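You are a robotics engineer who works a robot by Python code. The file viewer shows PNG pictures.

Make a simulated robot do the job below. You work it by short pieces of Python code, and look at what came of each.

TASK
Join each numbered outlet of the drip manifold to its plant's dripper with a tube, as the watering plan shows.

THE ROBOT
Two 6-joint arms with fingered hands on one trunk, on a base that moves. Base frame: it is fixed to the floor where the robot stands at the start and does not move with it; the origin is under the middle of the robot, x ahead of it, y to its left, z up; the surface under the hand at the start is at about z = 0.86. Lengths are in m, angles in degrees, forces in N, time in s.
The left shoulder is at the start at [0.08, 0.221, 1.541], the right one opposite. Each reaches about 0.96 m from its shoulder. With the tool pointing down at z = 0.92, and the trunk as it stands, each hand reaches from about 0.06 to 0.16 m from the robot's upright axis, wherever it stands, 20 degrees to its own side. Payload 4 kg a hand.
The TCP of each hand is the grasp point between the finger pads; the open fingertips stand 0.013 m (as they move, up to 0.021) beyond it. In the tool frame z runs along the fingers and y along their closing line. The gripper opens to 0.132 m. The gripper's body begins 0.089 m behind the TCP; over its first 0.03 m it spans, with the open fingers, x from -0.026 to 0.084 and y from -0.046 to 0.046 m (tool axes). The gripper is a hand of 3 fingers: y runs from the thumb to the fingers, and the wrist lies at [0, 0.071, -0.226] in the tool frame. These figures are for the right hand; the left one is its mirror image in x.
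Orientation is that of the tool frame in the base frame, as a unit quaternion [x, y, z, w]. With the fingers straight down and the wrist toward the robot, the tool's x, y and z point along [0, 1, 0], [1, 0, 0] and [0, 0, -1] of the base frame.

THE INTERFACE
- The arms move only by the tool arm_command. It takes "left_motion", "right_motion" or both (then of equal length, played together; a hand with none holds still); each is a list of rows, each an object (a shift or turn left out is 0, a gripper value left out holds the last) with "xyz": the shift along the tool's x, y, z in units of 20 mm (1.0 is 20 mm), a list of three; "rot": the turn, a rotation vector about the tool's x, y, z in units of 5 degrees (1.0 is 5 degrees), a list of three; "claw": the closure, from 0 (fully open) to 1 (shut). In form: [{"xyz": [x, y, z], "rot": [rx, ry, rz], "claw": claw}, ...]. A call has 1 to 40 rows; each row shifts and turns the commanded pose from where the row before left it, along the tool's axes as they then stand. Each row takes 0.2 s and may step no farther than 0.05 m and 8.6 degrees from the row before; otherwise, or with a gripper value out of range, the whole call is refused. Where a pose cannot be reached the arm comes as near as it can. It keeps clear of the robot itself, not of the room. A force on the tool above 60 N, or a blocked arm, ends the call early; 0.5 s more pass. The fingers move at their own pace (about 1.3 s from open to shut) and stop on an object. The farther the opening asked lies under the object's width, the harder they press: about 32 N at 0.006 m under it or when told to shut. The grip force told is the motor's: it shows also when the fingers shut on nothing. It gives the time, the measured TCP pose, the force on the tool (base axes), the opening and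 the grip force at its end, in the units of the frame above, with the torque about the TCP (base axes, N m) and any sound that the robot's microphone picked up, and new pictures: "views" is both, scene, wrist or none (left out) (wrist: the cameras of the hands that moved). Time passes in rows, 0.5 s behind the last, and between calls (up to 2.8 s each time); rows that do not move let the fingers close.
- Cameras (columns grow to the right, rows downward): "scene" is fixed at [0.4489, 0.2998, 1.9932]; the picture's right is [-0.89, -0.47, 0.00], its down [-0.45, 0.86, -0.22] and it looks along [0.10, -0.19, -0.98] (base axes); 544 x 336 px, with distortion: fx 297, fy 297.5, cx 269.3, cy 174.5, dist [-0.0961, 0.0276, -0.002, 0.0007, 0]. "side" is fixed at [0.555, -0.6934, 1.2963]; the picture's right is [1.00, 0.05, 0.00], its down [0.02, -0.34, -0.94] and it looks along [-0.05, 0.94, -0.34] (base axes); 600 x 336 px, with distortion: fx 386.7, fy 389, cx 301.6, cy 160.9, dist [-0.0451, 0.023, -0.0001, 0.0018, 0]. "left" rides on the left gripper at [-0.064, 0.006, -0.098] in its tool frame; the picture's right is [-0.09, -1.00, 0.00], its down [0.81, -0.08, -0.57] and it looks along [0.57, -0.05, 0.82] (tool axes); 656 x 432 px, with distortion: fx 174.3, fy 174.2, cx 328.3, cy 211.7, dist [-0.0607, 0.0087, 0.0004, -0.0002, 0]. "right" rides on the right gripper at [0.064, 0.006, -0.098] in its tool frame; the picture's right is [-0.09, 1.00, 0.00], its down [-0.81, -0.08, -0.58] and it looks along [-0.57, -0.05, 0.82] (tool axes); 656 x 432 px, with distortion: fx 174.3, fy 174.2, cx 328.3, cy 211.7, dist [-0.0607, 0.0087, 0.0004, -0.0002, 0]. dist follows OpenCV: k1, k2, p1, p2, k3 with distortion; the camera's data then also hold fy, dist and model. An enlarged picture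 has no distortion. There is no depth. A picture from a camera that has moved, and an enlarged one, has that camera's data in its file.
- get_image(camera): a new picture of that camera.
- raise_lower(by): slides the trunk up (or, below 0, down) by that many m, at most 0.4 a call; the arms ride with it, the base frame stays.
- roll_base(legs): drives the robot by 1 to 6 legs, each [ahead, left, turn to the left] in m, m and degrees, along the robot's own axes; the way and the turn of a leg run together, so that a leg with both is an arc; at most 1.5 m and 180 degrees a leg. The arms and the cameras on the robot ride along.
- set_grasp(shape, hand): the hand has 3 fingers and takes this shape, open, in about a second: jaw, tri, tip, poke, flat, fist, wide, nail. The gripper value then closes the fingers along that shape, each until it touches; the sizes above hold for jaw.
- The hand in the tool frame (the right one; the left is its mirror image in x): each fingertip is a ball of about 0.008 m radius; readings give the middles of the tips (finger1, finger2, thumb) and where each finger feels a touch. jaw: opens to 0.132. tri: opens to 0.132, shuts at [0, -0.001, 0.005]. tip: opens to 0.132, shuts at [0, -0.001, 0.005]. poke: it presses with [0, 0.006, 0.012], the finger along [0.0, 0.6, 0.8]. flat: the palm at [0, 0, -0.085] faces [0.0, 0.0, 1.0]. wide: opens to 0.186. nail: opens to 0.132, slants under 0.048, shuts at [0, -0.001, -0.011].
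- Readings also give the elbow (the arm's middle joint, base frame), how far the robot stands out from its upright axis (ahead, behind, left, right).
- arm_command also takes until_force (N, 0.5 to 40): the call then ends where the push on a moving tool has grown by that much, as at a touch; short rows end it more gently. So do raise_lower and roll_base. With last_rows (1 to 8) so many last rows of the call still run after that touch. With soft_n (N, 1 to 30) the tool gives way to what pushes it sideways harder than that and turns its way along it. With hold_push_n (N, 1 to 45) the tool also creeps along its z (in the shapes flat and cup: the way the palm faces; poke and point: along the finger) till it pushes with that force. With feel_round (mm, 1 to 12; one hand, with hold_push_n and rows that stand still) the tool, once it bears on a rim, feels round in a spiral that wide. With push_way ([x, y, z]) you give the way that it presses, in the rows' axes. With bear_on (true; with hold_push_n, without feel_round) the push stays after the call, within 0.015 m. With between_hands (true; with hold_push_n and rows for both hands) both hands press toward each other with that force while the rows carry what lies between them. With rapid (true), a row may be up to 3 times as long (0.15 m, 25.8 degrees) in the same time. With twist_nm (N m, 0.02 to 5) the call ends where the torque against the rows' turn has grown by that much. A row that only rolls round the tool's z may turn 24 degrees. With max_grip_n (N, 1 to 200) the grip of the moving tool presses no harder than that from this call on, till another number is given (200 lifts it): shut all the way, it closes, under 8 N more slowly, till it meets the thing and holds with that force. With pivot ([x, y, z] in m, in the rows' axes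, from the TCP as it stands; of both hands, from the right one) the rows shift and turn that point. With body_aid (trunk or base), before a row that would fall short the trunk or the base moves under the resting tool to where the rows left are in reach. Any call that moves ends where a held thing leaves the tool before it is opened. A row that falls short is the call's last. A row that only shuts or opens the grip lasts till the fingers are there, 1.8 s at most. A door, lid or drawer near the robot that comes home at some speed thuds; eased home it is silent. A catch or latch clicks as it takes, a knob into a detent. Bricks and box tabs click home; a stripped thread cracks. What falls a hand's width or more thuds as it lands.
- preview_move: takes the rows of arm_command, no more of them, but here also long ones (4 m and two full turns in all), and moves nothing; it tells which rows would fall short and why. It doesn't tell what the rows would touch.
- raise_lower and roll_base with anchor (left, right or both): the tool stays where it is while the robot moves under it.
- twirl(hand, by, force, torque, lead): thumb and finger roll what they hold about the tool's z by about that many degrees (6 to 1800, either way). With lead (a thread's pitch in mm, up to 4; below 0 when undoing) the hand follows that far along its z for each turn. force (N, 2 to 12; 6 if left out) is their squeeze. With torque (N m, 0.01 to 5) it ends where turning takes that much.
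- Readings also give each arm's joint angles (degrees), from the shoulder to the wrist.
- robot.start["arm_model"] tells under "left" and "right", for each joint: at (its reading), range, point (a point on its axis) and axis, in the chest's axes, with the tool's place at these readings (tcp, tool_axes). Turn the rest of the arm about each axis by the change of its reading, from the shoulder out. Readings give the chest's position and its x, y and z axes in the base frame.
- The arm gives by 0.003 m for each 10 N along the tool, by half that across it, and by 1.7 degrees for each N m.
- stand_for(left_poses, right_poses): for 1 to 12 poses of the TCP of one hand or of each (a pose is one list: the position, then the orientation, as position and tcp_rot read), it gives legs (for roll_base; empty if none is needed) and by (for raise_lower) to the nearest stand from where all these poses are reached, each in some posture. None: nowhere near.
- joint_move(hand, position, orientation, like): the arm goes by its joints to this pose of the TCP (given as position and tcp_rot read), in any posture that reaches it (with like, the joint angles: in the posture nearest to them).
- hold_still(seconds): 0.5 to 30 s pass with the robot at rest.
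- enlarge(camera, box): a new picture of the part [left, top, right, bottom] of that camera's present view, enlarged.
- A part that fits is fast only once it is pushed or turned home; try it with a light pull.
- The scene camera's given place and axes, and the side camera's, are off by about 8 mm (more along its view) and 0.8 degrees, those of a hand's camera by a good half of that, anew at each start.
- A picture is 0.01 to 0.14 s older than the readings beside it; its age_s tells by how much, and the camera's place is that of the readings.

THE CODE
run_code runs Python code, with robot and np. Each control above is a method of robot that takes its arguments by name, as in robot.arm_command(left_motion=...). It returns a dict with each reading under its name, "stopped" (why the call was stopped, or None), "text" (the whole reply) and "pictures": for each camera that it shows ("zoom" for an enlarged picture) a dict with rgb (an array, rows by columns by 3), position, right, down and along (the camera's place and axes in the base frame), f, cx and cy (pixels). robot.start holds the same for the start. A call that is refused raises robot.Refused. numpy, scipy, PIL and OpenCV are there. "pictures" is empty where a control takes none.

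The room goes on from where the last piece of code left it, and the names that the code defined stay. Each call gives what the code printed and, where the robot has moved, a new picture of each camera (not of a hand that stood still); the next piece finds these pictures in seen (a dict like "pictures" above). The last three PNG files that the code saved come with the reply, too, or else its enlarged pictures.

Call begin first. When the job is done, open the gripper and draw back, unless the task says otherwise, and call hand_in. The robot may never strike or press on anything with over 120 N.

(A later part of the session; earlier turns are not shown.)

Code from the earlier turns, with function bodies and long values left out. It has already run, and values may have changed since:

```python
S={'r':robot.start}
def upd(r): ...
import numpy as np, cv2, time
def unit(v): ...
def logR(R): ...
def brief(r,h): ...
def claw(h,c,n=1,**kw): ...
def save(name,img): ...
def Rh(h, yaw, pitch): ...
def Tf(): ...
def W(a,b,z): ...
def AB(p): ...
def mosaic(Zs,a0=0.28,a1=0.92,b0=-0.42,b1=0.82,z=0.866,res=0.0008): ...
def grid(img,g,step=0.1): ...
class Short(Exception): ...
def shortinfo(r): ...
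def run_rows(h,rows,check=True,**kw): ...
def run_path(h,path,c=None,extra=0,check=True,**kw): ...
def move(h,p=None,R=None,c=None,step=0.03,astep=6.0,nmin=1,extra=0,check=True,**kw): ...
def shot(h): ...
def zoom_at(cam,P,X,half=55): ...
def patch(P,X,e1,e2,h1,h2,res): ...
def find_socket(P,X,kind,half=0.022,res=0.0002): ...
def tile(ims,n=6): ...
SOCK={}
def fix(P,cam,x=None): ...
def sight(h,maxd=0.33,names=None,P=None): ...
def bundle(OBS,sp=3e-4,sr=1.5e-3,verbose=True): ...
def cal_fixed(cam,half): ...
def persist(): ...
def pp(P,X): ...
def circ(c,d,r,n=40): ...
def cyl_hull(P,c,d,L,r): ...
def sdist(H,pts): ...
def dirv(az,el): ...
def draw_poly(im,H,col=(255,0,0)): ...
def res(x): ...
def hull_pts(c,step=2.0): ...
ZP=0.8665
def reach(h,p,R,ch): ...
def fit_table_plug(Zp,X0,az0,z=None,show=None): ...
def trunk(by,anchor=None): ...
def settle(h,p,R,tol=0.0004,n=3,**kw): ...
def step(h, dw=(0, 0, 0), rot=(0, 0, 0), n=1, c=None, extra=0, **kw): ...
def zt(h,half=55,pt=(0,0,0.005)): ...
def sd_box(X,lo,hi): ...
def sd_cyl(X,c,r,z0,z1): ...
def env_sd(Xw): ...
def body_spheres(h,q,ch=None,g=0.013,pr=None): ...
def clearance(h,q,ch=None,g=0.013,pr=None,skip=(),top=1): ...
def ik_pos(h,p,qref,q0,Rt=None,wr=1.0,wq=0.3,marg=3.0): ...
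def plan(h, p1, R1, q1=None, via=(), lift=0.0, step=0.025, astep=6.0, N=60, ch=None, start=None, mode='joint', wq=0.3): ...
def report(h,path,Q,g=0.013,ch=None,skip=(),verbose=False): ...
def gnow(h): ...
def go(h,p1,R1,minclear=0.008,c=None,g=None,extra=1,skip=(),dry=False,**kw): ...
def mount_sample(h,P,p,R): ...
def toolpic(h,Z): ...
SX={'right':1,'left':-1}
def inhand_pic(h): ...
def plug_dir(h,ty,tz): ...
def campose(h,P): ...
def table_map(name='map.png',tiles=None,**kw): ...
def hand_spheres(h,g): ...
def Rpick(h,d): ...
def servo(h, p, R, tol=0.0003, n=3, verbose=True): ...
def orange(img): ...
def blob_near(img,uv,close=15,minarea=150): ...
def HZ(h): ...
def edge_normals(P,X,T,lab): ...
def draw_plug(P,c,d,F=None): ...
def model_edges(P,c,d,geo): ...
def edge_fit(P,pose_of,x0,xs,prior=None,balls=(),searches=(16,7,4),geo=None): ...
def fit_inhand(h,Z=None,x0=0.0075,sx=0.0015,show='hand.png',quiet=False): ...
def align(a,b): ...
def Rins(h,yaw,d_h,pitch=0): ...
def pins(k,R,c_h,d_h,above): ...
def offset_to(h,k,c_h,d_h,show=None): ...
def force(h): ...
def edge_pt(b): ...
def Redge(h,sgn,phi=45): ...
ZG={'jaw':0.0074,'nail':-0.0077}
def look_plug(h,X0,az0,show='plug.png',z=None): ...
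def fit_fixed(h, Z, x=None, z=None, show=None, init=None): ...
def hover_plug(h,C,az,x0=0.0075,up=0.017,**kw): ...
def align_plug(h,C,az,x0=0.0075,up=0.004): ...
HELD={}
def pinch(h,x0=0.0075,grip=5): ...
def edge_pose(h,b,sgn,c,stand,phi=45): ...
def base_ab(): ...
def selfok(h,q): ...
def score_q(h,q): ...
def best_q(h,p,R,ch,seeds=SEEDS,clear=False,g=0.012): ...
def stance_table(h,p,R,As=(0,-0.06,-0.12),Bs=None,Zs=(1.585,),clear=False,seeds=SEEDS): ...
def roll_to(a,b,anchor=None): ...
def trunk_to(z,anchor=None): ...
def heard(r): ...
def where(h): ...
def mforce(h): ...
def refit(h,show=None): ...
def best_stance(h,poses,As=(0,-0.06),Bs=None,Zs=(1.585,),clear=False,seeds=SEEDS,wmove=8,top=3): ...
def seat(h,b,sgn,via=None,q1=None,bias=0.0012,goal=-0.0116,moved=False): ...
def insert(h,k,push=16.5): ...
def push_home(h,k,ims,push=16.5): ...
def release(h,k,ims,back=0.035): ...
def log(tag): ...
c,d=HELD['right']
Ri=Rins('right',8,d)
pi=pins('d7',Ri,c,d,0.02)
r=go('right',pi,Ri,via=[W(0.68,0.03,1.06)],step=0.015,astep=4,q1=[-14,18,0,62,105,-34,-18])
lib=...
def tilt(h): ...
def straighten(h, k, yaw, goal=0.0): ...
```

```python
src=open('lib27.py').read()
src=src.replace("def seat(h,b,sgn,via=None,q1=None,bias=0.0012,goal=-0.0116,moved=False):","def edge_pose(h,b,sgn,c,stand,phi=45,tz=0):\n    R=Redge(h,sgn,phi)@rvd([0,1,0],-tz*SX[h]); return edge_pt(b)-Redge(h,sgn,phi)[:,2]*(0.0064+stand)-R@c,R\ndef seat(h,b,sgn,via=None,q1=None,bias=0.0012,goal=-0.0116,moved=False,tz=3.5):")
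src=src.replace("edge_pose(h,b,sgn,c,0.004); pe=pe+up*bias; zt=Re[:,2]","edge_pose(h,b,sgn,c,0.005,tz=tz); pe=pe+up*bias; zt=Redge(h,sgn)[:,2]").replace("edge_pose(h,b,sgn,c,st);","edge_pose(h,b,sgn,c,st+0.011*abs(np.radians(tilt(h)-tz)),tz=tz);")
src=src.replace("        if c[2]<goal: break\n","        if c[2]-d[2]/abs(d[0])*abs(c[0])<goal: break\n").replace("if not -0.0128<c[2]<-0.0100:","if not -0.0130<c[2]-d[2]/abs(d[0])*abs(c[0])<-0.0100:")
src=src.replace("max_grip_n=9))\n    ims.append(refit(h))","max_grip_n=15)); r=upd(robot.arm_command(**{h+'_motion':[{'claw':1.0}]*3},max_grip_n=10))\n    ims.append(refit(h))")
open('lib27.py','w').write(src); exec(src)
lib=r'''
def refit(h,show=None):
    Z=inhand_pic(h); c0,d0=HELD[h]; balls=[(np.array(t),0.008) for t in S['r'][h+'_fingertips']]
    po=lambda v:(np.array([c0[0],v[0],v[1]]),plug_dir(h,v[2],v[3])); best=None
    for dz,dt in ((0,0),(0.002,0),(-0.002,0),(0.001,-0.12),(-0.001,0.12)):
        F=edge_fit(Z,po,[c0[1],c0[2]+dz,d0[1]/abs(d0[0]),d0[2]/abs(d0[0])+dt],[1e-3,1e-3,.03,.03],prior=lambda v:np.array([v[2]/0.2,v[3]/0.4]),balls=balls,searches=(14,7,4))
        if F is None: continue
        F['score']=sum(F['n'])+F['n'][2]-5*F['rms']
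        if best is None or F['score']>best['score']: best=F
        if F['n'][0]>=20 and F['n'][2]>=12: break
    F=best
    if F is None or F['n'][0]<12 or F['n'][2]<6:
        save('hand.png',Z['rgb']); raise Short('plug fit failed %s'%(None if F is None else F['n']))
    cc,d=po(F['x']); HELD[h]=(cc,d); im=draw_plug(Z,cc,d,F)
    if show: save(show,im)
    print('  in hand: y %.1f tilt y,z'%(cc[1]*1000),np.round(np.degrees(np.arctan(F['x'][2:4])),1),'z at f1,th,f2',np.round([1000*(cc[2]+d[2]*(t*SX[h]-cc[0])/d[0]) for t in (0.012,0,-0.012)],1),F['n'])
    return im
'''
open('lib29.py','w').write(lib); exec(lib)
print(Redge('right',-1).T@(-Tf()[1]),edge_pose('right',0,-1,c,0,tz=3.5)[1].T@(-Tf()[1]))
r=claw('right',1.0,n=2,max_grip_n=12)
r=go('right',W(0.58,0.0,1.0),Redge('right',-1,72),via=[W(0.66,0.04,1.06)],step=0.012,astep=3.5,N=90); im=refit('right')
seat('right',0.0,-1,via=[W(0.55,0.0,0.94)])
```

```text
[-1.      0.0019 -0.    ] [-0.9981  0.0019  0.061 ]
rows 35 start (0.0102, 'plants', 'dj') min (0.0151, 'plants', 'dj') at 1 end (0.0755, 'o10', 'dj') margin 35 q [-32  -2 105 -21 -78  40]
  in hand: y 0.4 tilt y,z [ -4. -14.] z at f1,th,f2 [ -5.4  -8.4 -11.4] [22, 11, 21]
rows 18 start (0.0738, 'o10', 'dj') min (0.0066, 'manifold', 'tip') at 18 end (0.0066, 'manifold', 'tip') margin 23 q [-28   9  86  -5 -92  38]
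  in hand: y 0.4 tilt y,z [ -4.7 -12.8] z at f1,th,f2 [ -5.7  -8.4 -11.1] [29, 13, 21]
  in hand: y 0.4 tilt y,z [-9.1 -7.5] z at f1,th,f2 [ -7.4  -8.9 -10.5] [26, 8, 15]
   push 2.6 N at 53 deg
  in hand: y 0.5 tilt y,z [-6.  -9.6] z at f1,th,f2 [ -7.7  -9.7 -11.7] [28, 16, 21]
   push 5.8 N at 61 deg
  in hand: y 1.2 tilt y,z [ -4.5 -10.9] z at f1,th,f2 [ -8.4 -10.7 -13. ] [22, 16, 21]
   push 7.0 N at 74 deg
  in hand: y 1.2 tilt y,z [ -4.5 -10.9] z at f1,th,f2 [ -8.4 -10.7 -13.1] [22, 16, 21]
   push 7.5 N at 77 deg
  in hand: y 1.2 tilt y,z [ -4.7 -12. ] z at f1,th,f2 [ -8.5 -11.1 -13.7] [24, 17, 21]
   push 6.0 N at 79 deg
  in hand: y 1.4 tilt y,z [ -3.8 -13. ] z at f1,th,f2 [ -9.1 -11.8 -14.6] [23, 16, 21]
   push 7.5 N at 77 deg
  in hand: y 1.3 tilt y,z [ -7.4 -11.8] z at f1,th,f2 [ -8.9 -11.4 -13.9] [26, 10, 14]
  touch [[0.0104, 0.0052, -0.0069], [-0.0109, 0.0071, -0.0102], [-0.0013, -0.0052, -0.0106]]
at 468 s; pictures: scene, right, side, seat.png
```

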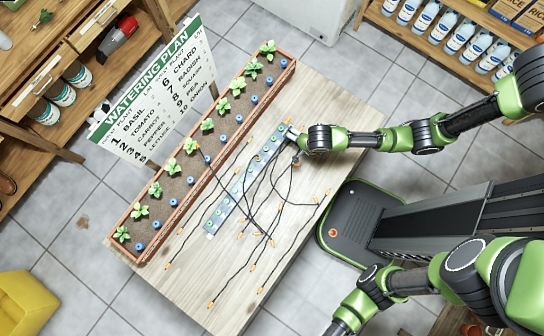

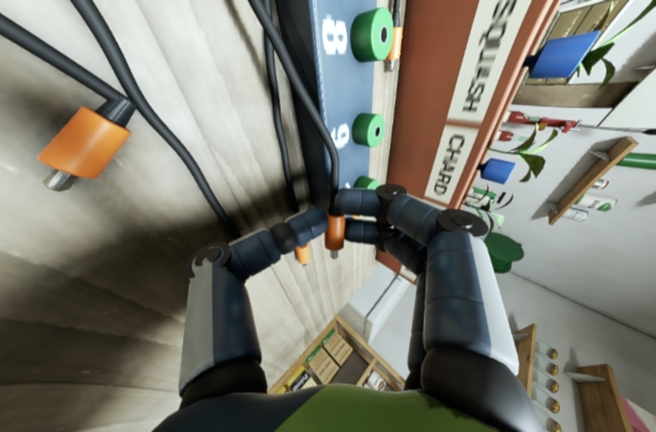

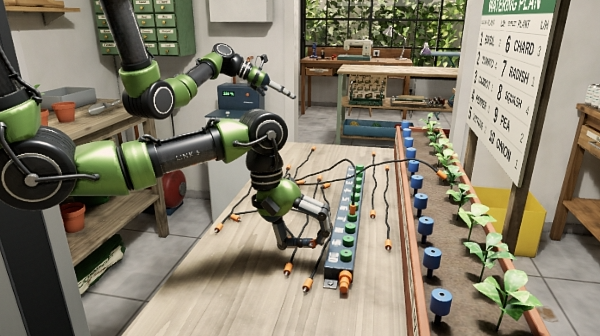

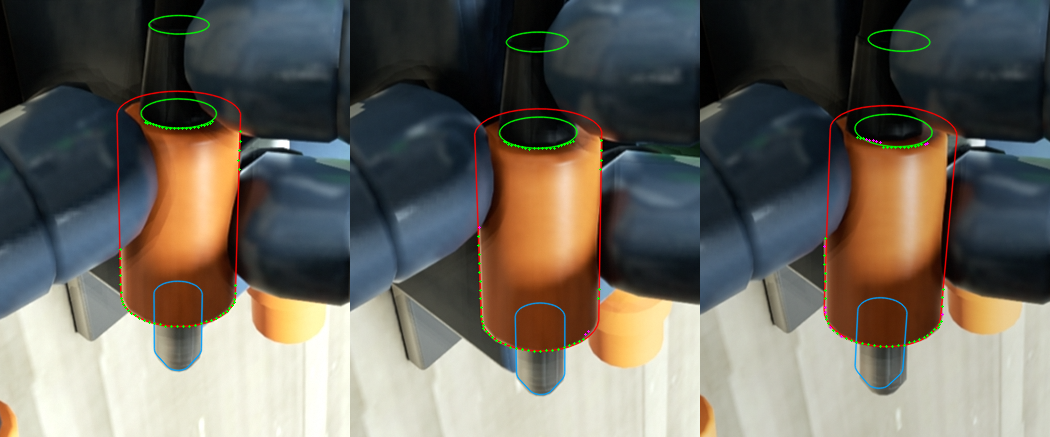

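```python
lib=r'''
def put_down(h,X,az,via=None):
    d=dirv(az,0); R=Rpick(h,d); p=np.r_[(np.array(X)-d*0.0075)[:2],ZP+ZG['nail']+0.016]
    go(h,p,R,via=via or [],step=0.012,astep=4,N=80,minclear=0.008)
    r=step(h,[0,0,-0.02],n=10,until_force=2.5); print('  down',r[h+'_force'],(r['stopped'] or '')[:60])
    step(h,[0,0,0.001]); claw(h,0.8,n=3,max_grip_n=5); HELD.pop(h,None); step(h,[0,0,0.016],n=2,extra=1)
'''
open('lib30.py','w').write(lib); exec(lib)
r=go('right',W(0.51,-0.06,0.92),Redge('right',-1,35),step=0.012,astep=4)
r=trunk_to(1.585,'right')
C=W(0.43,-0.11,ZP); az=np.radians(-125)
put_down('right',C,az)
C,az,q,_=look_plug('right',C,az); print(AB(C),np.degrees(az),q)
```

```text
rows 8 start (0.0247, 'manifold', 'tip') min (0.028, 'table', 'dj') at 1 end (0.0468, 'table', 'dj') margin 6 q [ -20    0  105    3 -109   29]
rows 12 start (0.045, 'table', 'dj') min (0.0158, 'table', 'tip') at 12 end (0.0158, 'table', 'tip') margin 8 q [  -7    6   71   27 -107   43]
  down [-0.3, -0.7, 0.3] stopped in row 10 (right hand): the force on the tool change
[ 0.4259 -0.1062  0.8665] -158.7530854009282 90
at 481 s; pictures: scene, right, left, side, plug.png
```

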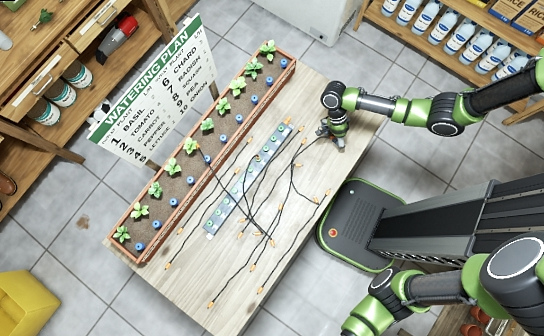

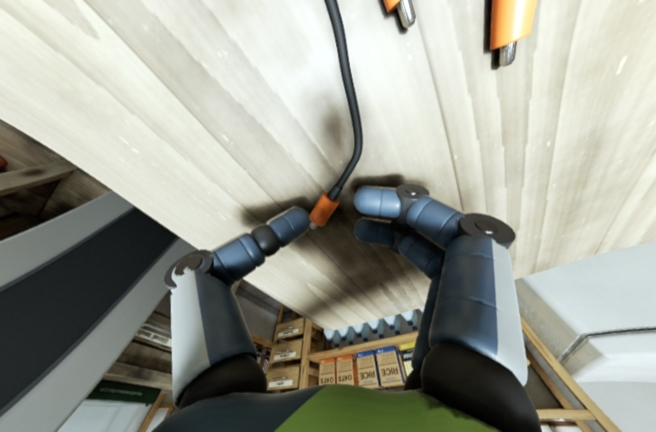

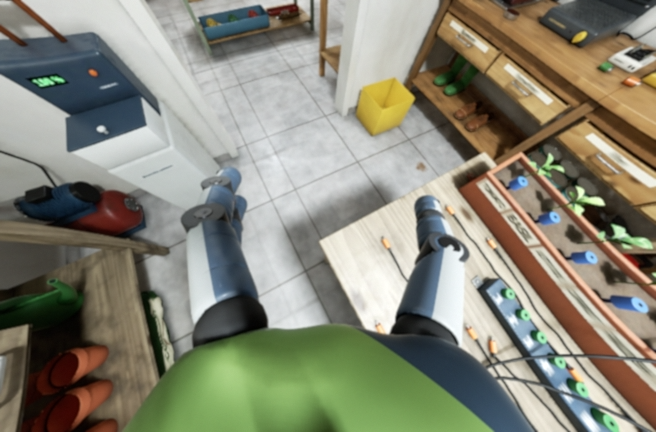

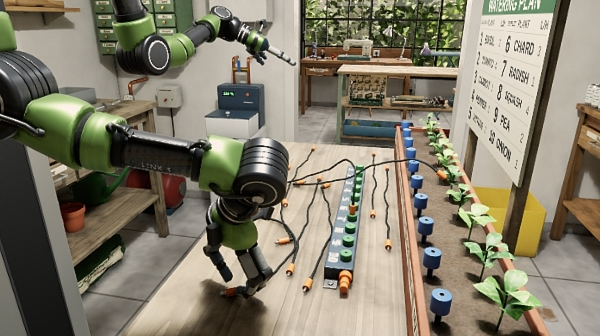

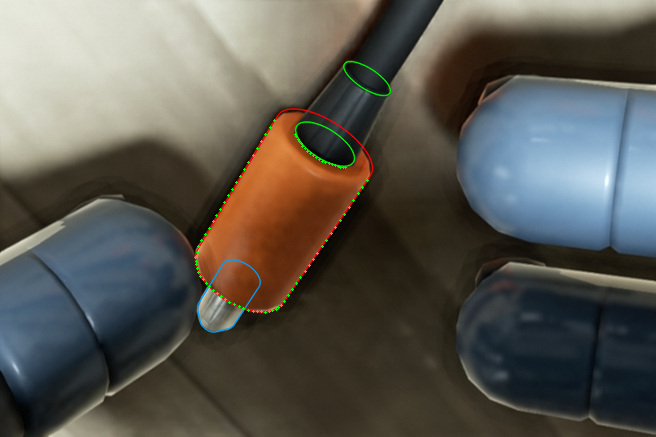

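```python
lib=r'''
X0=0.0063
def recheck(h,n=5,gain=0.7):
    zs=[]
    for i in range(n):
        t=upd(robot.arm_command(**{h+'_motion':[{'xyz':[0,0,0]}]})).get(h+'_touch')
        if t and all(x is not None for x in t): zs.append([x[2] for x in t])
    if len(zs)<3: print('  few touches'); return
    zs=np.mean(zs,0); zt=-0.0077+2*(zs.mean()+0.0095); c,d=HELD[h]; zf=c[2]-d[2]/d[0]*c[0]
    ray=c-toolpic(h,dict(f=1))['position']; dz=zt-zf
    print('  touch z',np.round(zs*1000,1),'-> axis %.1f, camera %.1f, x %.1f'%(zt*1000,zf*1000,c[0]*1000))
    if gain and abs(dz)>0.0008:
        c=c+ray/ray[2]*dz*gain; HELD[h]=(c,d); print('  x now %.1f'%(c[0]*1000))
def pick(h,C,az,via=None,q1=None,x0=X0):
    hover_plug(h,C,az,x0=x0,via=[np.r_[C[:2],0.895]] if via is None else via,minclear=0.004,q1=q1)
    C,az=align_plug(h,C,az,x0=x0); im=pinch(h,x0=x0); save('pinch.png',im)
    step(h,[0,0,0.016],n=7); refit(h)
'''
open('lib31.py','w').write(lib); exec(lib)
r=go('right',np.r_[C[:2],0.90],Rpick('right',dirv(az,0)))
r=trunk_to(1.485,'right')
pick('right',C,az,via=[])
seat('right',0.0,-1)
recheck('right')
```

```text
rows 6 start (0.0149, 'table', 'tip') min (0.019, 'table', 'tip') at 1 end (0.041, 'table', 'tip') margin 10 q [ -3  -2  85  38 -96  72]
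rows 2 start (0.0418, 'table', 'tip') min (0.0168, 'table', 'tip') at 2 end (0.0168, 'table', 'tip') margin 10 q [  -4   -2   97   39 -105   79]
  plug [ 0.4254 -0.1078  0.8665] az -158.8 q 90 corr [ -0.3  -0.3 -12.1] [-0.3 -0.4  0.1]
  plug [ 0.4247 -0.1074  0.8665] az -158.7 q 69 corr [-1.3 -0.4 -1.4] [-0.   0.3  0.3]
  in hand: c [-6.64 -0.01 -7.7 ] tilt y,z [-0.3 -0.2] z at f1,th,f2 [-7.6 -7.7 -7.7] [29, 40, 21] rms 0.60
  pinch gap 0.0068 [[0.0112, 0.0042, -0.0088], [-0.0113, 0.0054, -0.0088], [-0.0007, -0.0056, -0.0088]]
  in hand: c [-6.63 -0.05 -7.7 ] tilt y,z [-4.5 -0.4] z at f1,th,f2 [-7.6 -7.7 -7.7] [24, 12, 21] rms 0.52
  in hand: y 0.4 tilt y,z [-4.4  0.5] z at f1,th,f2 [-7.6 -7.5 -7.4] [27, 9, 20]
rows 30 start (0.0139, 'table', 'tip') min (0.0089, 'manifold', 'tip') at 30 end (0.0089, 'manifold', 'tip') margin 10 q [-28   9  84  -5 -90  38]
  in hand: y 0.4 tilt y,z [-5.6 -1.7] z at f1,th,f2 [-6.6 -6.9 -7.3] [27, 9, 14]
  in hand: y 0.4 tilt y,z [-5.8  0. ] z at f1,th,f2 [-7.4 -7.4 -7.4] [28, 10, 17]
   push 5.1 N at 57 deg
  in hand: y 0.4 tilt y,z [-5.6 -0.4] z at f1,th,f2 [-7.8 -7.9 -8. ] [28, 11, 17]
   push 6.7 N at 50 deg
  in hand: y 0.5 tilt y,z [-5.8 -0. ] z at f1,th,f2 [-8.3 -8.3 -8.3] [29, 9, 18]
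   push 7.9 N at 55 deg
  in hand: y 0.7 tilt y,z [-5.6 -0.4] z at f1,th,f2 [-8.5 -8.6 -8.7] [28, 10, 19]
   push 8.1 N at 54 deg
  in hand: y 0.9 tilt y,z [-5.1 -0.7] z at f1,th,f2 [-9.2 -9.3 -9.5] [28, 10, 20]
   push 9.6 N at 63 deg
  in hand: y 1.0 tilt y,z [-5.  -0.9] z at f1,th,f2 [-9.5 -9.6 -9.8] [28, 10, 20]
   push 10.4 N at 60 deg
  in hand: y 2.0 tilt y,z [-3.8 -2.9] z at f1,th,f2 [-10.9 -11.5 -12.1] [29, 14, 21]
   push 9.2 N at 81 deg
  in hand: y 2.0 tilt y,z [-4.1 -2.7] z at f1,th,f2 [-11.  -11.6 -12.2] [29, 14, 21]
   push 8.6 N at 84 deg
  in hand: y 2.0 tilt y,z [-4.1 -2.6] z at f1,th,f2 [-11.1 -11.6 -12.2] [29, 13, 21]
   push 8.9 N at 83 deg
  in hand: y 1.0 tilt y,z [-3.5 -6.2] z at f1,th,f2 [ -9.5 -10.8 -12.1] [29, 14, 19]
  touch [[0.0113, 0.0053, -0.0099], [-0.0108, 0.0081, -0.011], [-0.0002, -0.0046, -0.0125]]
  touch z [-10.1 -10.7 -12.1] -> axis -10.7, camera -10.8, x -6.6
at 520 s; pictures: scene, right, left, side, plug.png, pinch.png, seat.png
```

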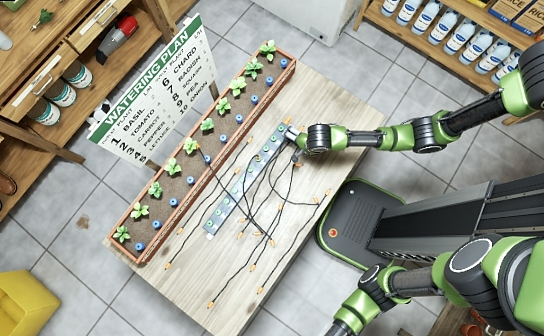

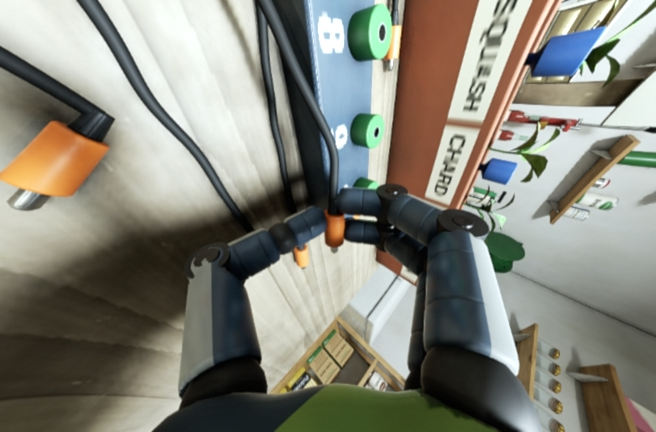

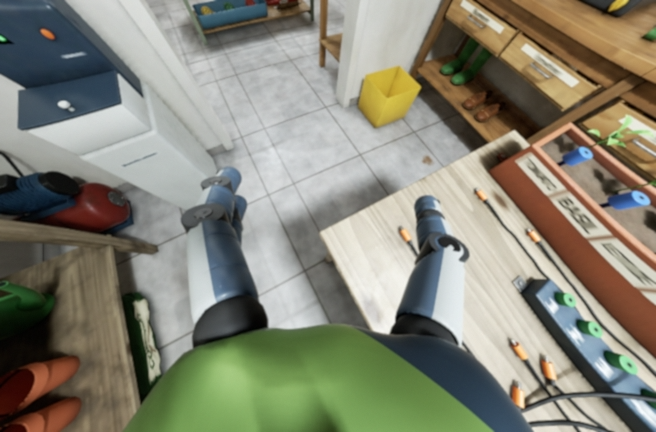

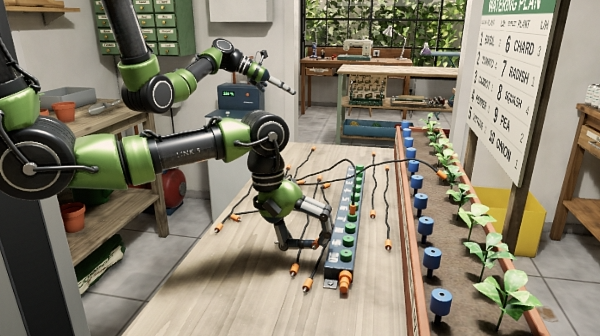

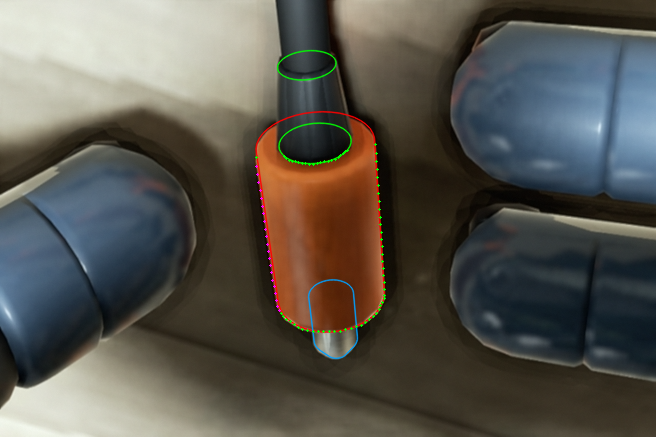

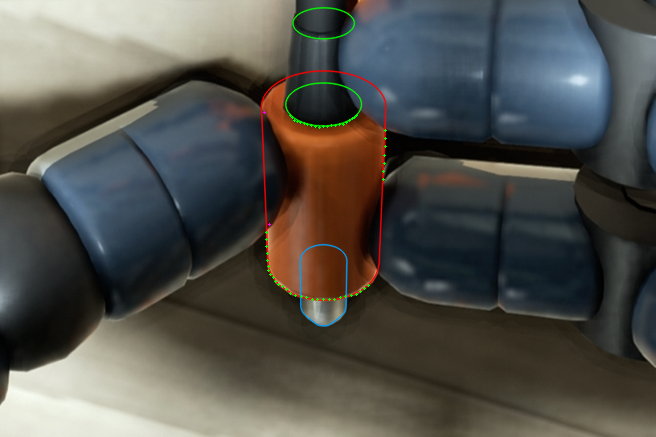

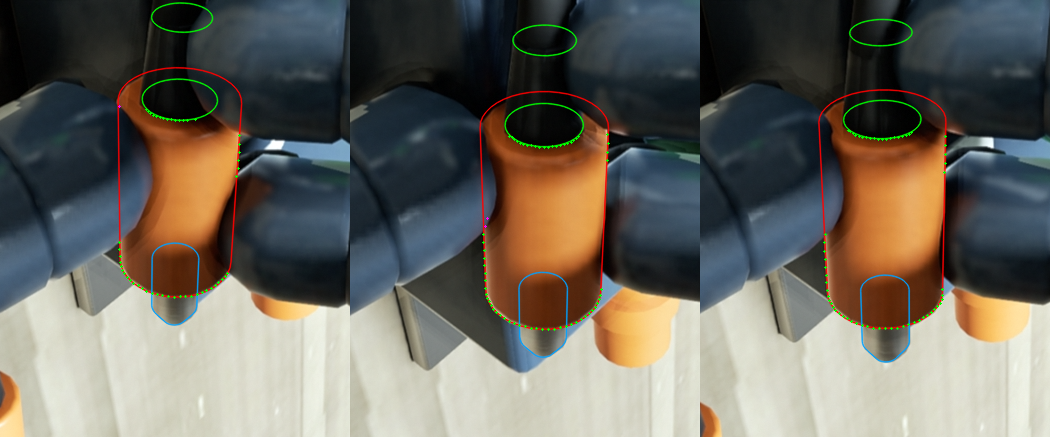

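```python
src=open('lib27.py').read()
old=src[src.index("    step(h,-zt*0.002); upd("):src.index("    ims.append(refit(h)); c,d=HELD[h]; print('  touch'")]
src=src.replace(old,"    upd(robot.arm_command(**{h+'_motion':[{'claw':1.0}]*3},max_grip_n=12)); r=step(h,-zt*0.009,n=4,extra=1)\n")
src=src.replace("bias=0.0012,goal=-0.0116","bias=0.0005,goal=-0.0113")
open('lib27.py','w').write(src); exec(src); exec(open('lib29.py').read())
r=claw('right',1.0,n=2,max_grip_n=12)
r=go('right',W(0.58,0.0,1.01),Redge('right',-1,75),via=[W(0.55,0.0,0.94)],step=0.012,astep=3.5,N=90); im=refit('right')
c,d=HELD['right']; Ri=Rins('right',8,d); pi=pins('d7',Ri,c,d,0.016)
r=go('right',pi,Ri,via=[W(0.68,0.05,1.06)],step=0.012,astep=3.5,N=90,q1=[-14,18,0,62,105,-34,-18]); im=refit('right','hand.png'); recheck('right')
```

```text
rows 10 start (0.0205, 'manifold', 'tip') min (0.0288, 'manifold', 'tip') at 1 end (0.0815, 'o10', 'dj') margin 24 q [-33  -3 104 -23 -74  42]
  in hand: y 1.0 tilt y,z [-3.5 -7.1] z at f1,th,f2 [ -9.2 -10.6 -12.1] [26, 11, 19]
rows 41 start (0.083, 'o10', 'dj') min (0.0227, 'd7', 'tip') at 41 end (0.0227, 'd7', 'tip') margin 34 q [-15  21  51 119 -39 -41]
  in hand: y 1.1 tilt y,z [-3.1 -6.7] z at f1,th,f2 [ -9.  -10.4 -11.8] [24, 13, 20]
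  touch z [ -9.9 -11.1 -12. ] -> axis -10.6, camera -10.4, x -6.6
at 534 s; pictures: scene, right, side, hand.png
```

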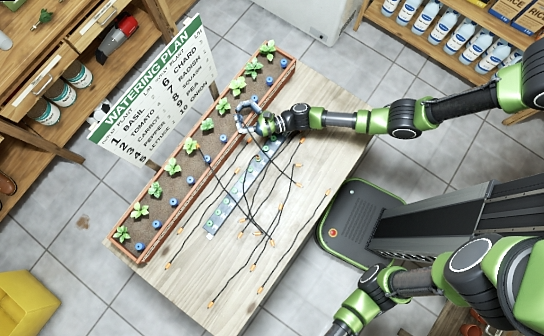

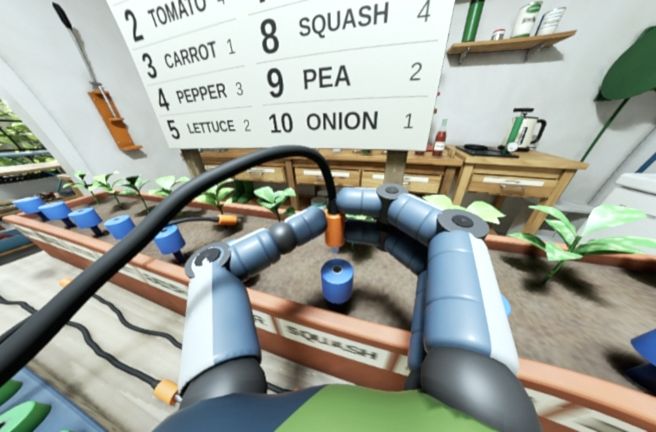

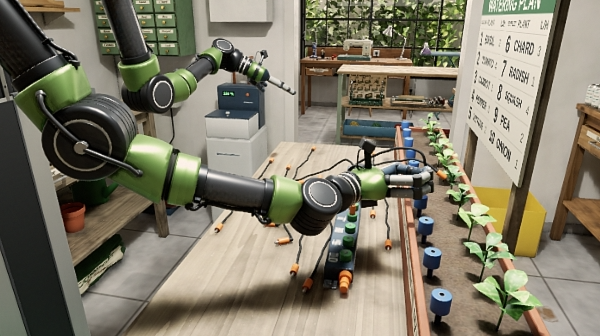

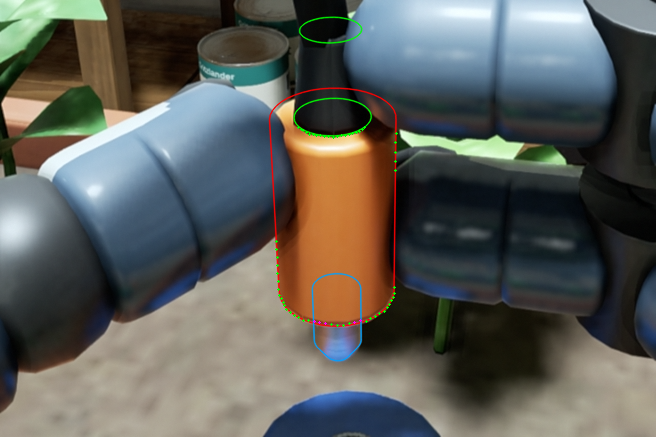

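```python
ims=insert('right','d7')
```

```text
hole-tip (a,b,z) mm [ -0.79  -1.72 -15.73] hole-known [1.74 1.19] rad 3.98 rms 0.02 ok lean [ 0.2 -0.1]
  hole-tip (a,b,z) mm [-0.22 -0.29 -8.11] hole-known [-0.43 -0.96] rad 3.98 rms 0.03 ok lean [ 0.2 -0.1]
  hole-tip (a,b,z) mm [15.6   4.27 -4.1 ] hole-known [15.48  4.44] rad 5.98 rms 0.02 BAD lean [ 0.2 -0.1]
  first touch: depth 2.9 mm [-0.5, 1.1, 0.7] [0.01, 0.03, 0.02] []
at 544 s; pictures: scene, right, side, ins.png
```

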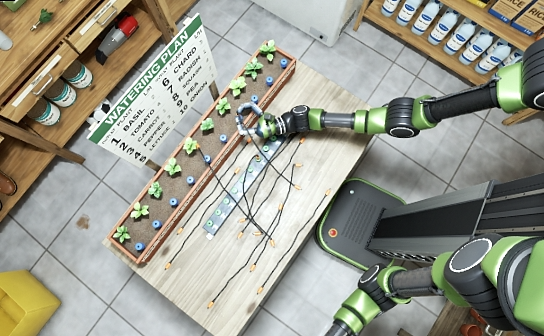

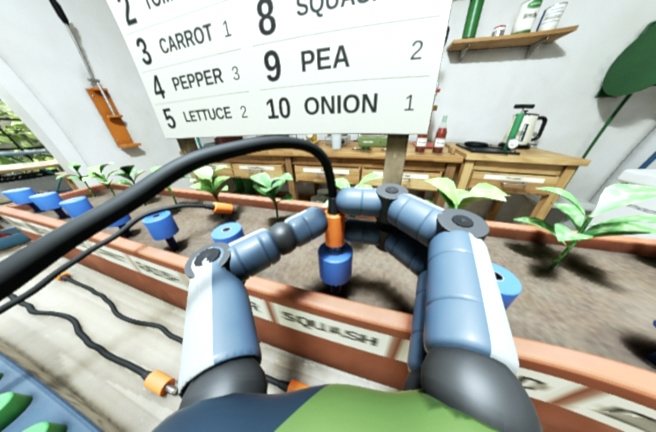

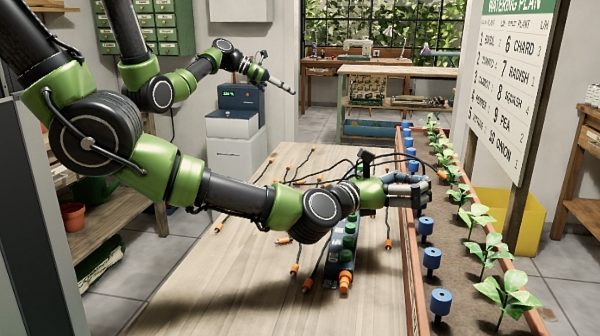

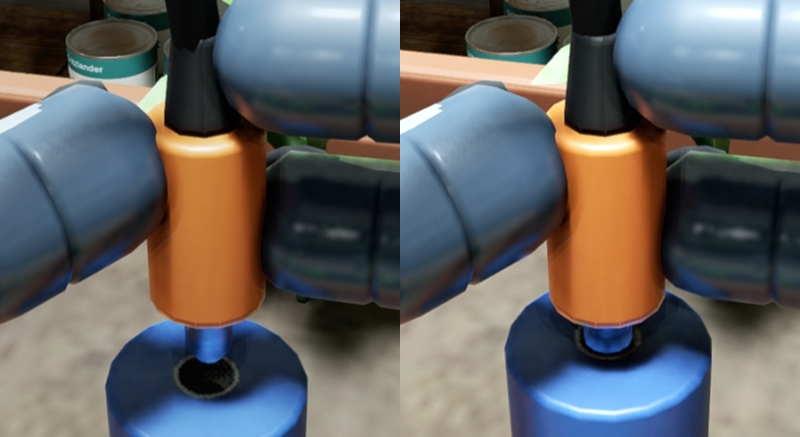

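```python
ok=push_home('right','d7',ims)
if ok: release('right','d7',ims)
```

```text
pushed: depth 7.4 mm [-0.2, -1.3, 4.9] [-0.01, 0.05, 0.01] [] stopped in row 17 (right hand): the force on the tool changed by as mu
at 552 s; pictures: scene, right, side, ins.png
```

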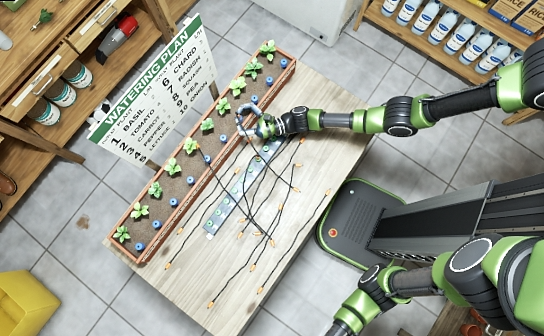

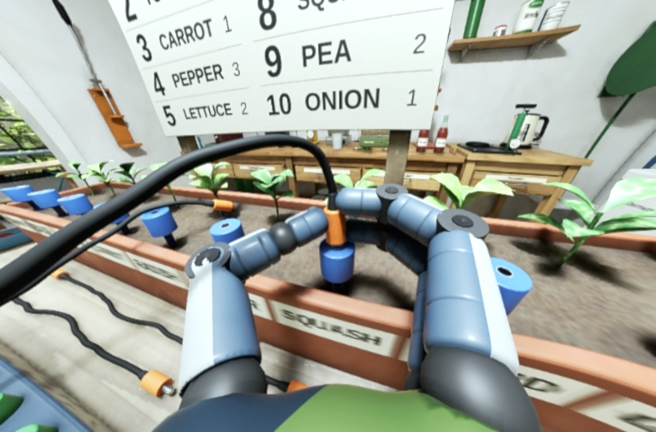

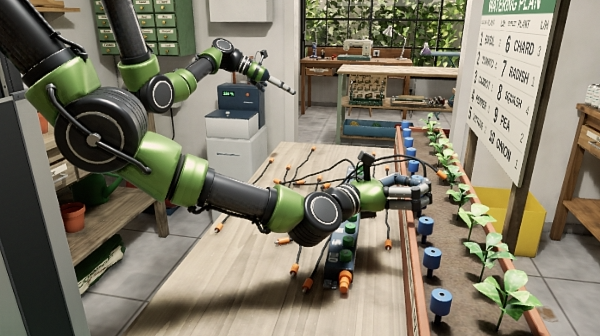

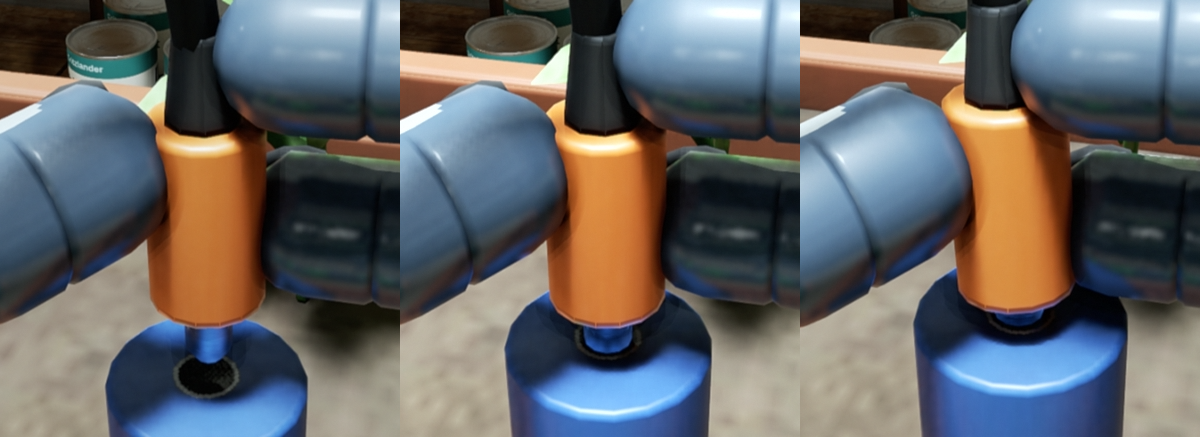

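```python
print(S['r']['right_touch'])
r=claw('right',1.0,n=3,max_grip_n=20); snap=False
for i in range(16):
    r=step('right',[0,0,-0.0015 if i<4 else -0.001],extra=2); F=mforce('right')
    print(i,r['right_position'][2],F,r['right_wrist_torque'],r.get('right_touch'),heard(r))
    if heard(r): snap=True
    if F[2]>(22 if snap else 26): break
ims.append(inhand_pic('right')['rgb']); save('ins.png',tile([i[:,130:530] for i in ims[-2:]],4))
```

```text
[[0.01, 0.0062, -0.0096], [-0.0107, 0.0087, -0.0107], [-0.0005, -0.0037, -0.0121]]
0 1.0111 [ 2.22 -0.03  6.22] [-0.01, 0.02, 0.02] [[0.0104, 0.0062, -0.0083], [-0.0103, 0.0076, -0.0098], [0.0003, -0.0042, -0.0113]] []
1 1.0109 [0.88 0.64 8.5 ] [-0.04, 0.06, -0.03] [[0.0101, 0.0062, -0.0109], [-0.0109, 0.0083, -0.0118], [0.0001, -0.0051, -0.0116]] []
2 1.0107 [ 0.38 -0.65 10.81] [-0.03, 0.08, 0.03] [[0.0102, 0.0067, -0.0099], [-0.0114, 0.0083, -0.011], [0.0, -0.0041, -0.0123]] []
3 1.0097 [-0.36 -0.9  12.87] [-0.06, 0.11, 0.01] [[0.009, 0.0063, -0.0104], [-0.0106, 0.0076, -0.0106], [-0.0003, -0.0038, -0.012]] []
4 1.0095 [-0.65 -1.56 14.97] [-0.08, 0.18, -0.01] [[0.0089, 0.006, -0.0095], [-0.011, 0.0076, -0.0108], [0.0001, -0.0037, -0.0122]] []
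5 1.0095 [-0.84 -1.92 14.63] [-0.07, 0.15, 0.03] [[0.0095, 0.0064, -0.0099], [-0.0111, 0.0085, -0.0113], [-0.0003, -0.0036, -0.0122]] []
6 1.0092 [-1.51 -2.59 18.6 ] [-0.15, 0.21, -0.01] [[0.0089, 0.0075, -0.0099], [-0.0115, 0.0079, -0.0107], [0.0004, -0.0042, -0.0126]] []
7 1.0092 [-1.24 -3.07 18.93] [-0.11, 0.16, 0.03] [[0.0091, 0.0075, -0.0101], [-0.0108, 0.0082, -0.0105], [-0.0006, -0.0036, -0.0123]] []
8 1.0077 [-1.66 -2.96 19.1 ] [-0.08, 0.16, 0.03] [[0.0089, 0.0071, -0.0095], [-0.0124, 0.0074, -0.0108], [0.0003, -0.0037, -0.0119]] []
9 1.0074 [-2.16 -3.34 19.53] [-0.13, 0.19, 0.03] [[0.0085, 0.007, -0.0099], [-0.0118, 0.0085, -0.0115], [-0.0002, -0.0036, -0.0116]] []
10 1.0079 [-2.23 -3.4  20.45] [-0.17, 0.2, 0.0] [[0.0095, 0.0058, -0.0098], [-0.0132, 0.0103, -0.0112], [0.0006, -0.0041, -0.013]] ['heard: snap']
11 1.0079 [-2.96 -3.17 21.24] [-0.23, 0.2, 0.01] [[0.0094, 0.0068, -0.0103], [-0.0132, 0.0097, -0.0108], [-0.0002, -0.0038, -0.0125]] []
12 1.0078 [-1.34 -3.3  23.49] [-0.19, 0.2, 0.03] [[0.0088, 0.0067, -0.0097], [-0.0148, 0.0095, -0.0105], [-0.0003, -0.0043, -0.0127]] []
at 565 s; pictures: scene, right, side, ins.png
```

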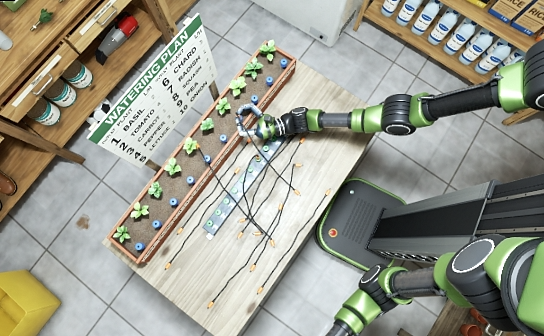

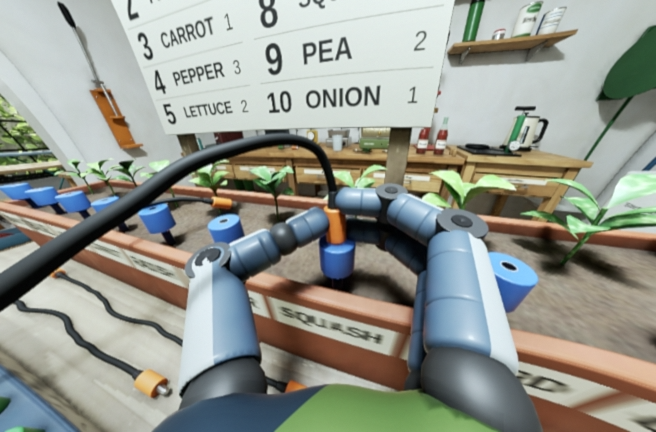

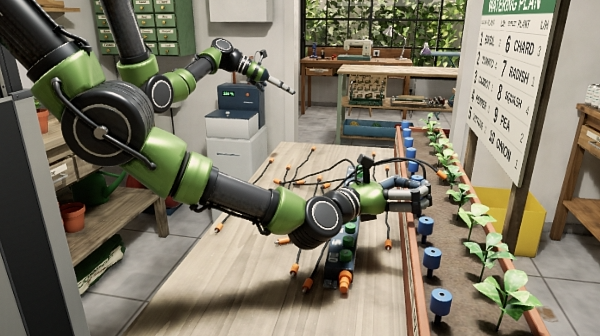

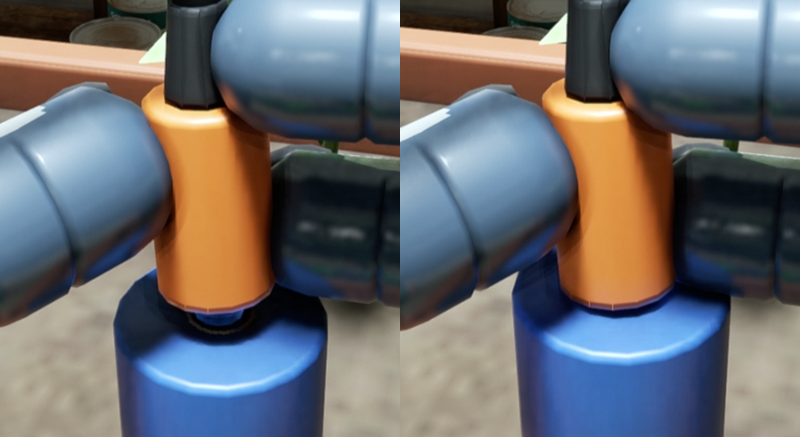

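```python
lib=r'''
def unload(h,to=0.8):
    r=step(h,extra=2)
    for i in range(12):
        F=mforce(h)
        if F[2]<to: break
        r=step(h,[F[0]*0.0001,F[1]*0.0001,min(0.005,max(0.0008,0.00045*(F[2]-to+0.6)))],extra=2)
    return mforce(h)
def regrip_push(h,k,ims,up=0.004,push=14):
    unload(h); claw(h,0.88,n=2); step(h,[0,0,up],extra=1); ims.append(inhand_pic(h)['rgb'])
    upd(robot.arm_command(**{h+'_motion':[{'claw':1.0}]*6},max_grip_n=5)); r=upd(robot.arm_command(**{h+'_motion':[{'claw':1.0}]*3},max_grip_n=18)); print('  regrip',r.get(h+'_touch'),r[h+'_force'])
    r=step(h,[0,0,-0.014],n=14,until_force=push); print('  second push',heard(r),(r['stopped'] or '')[:60]); ims.append(inhand_pic(h)['rgb'])
    save('ins.png',tile([i[:,130:530] for i in ims[-4:]],4)); return heard(r)
'''
open('lib32.py','w').write(lib); exec(lib)
regrip_push('right','d7',ims)
release('right','d7',ims)
```

```text
regrip [[0.0108, 0.005, -0.0113], [-0.0114, 0.007, -0.0117], [-0.0002, -0.0053, -0.0124]] [0.7, 0.2, 0.1]
  second push [] stopped in row 11 (right hand): the force on the tool change
  pull [ 1.76 -0.63 -2.98] []
  after [-0.1, 0.9, -0.3] None []
at 583 s; pictures: scene, right, side, ins.png
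```

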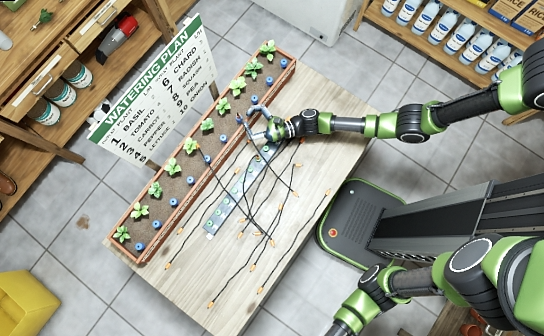

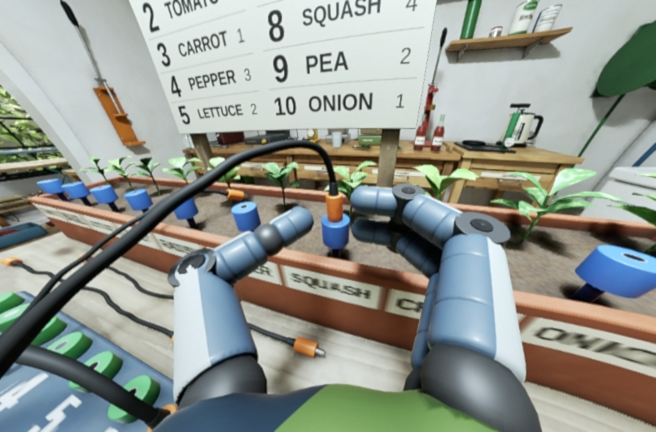

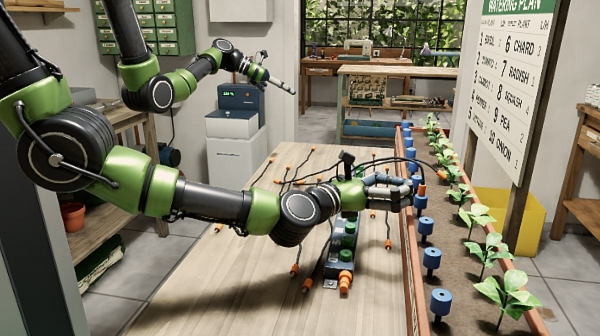

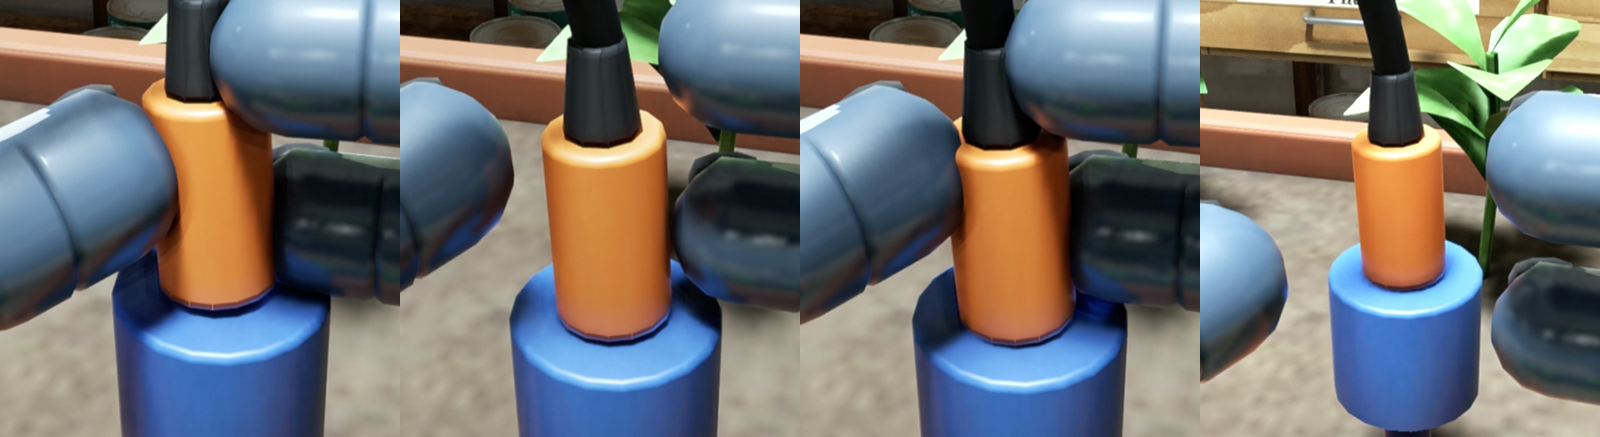

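```python
src=open('lib27.py').read()
src=src.replace("c,d=HELD[h]; r=step(h,[0,0,-0.022],n=22,until_force=push)","c,d=HELD[h]; upd(robot.arm_command(**{h+'_motion':[{'claw':1.0}]*3},max_grip_n=20)); r=step(h,[0,0,-0.027],n=27,until_force=push)").replace("def push_home(h,k,ims,push=16.5)","def push_home(h,k,ims,push=21)")
open('lib27.py','w').write(src); exec(src); exec(open('lib29.py').read())
r=step('right',W(-0.04,-0.04,0.035),n=4)
r=go('right',W(0.58,-0.16,1.06),Rh('right',0,35)); r=go('right',W(0.58,-0.33,1.06),Rh('right',-20,45))
img,g,Zs=table_map(tiles=[0,1,2,3,4,5,7],a0=0.28,a1=0.84,b0=-0.25,b1=0.72)
```

```text
rows 11 start (0.058, 'd8', 'dj') min (0.068, 'd8', 'dj') at 1 end (0.1572, 'd10', 'dj') margin 27 q [ 11 -11 120  53 -71  58]
rows 8 start (0.1557, 'd10', 'dj') min (0.1587, 'd10', 'dj') at 1 end (0.1684, 'planter', 'dj') margin 25 q [ 31  -5 120  48 -82  70]
at 590 s; pictures: scene, right, side, map.png
```

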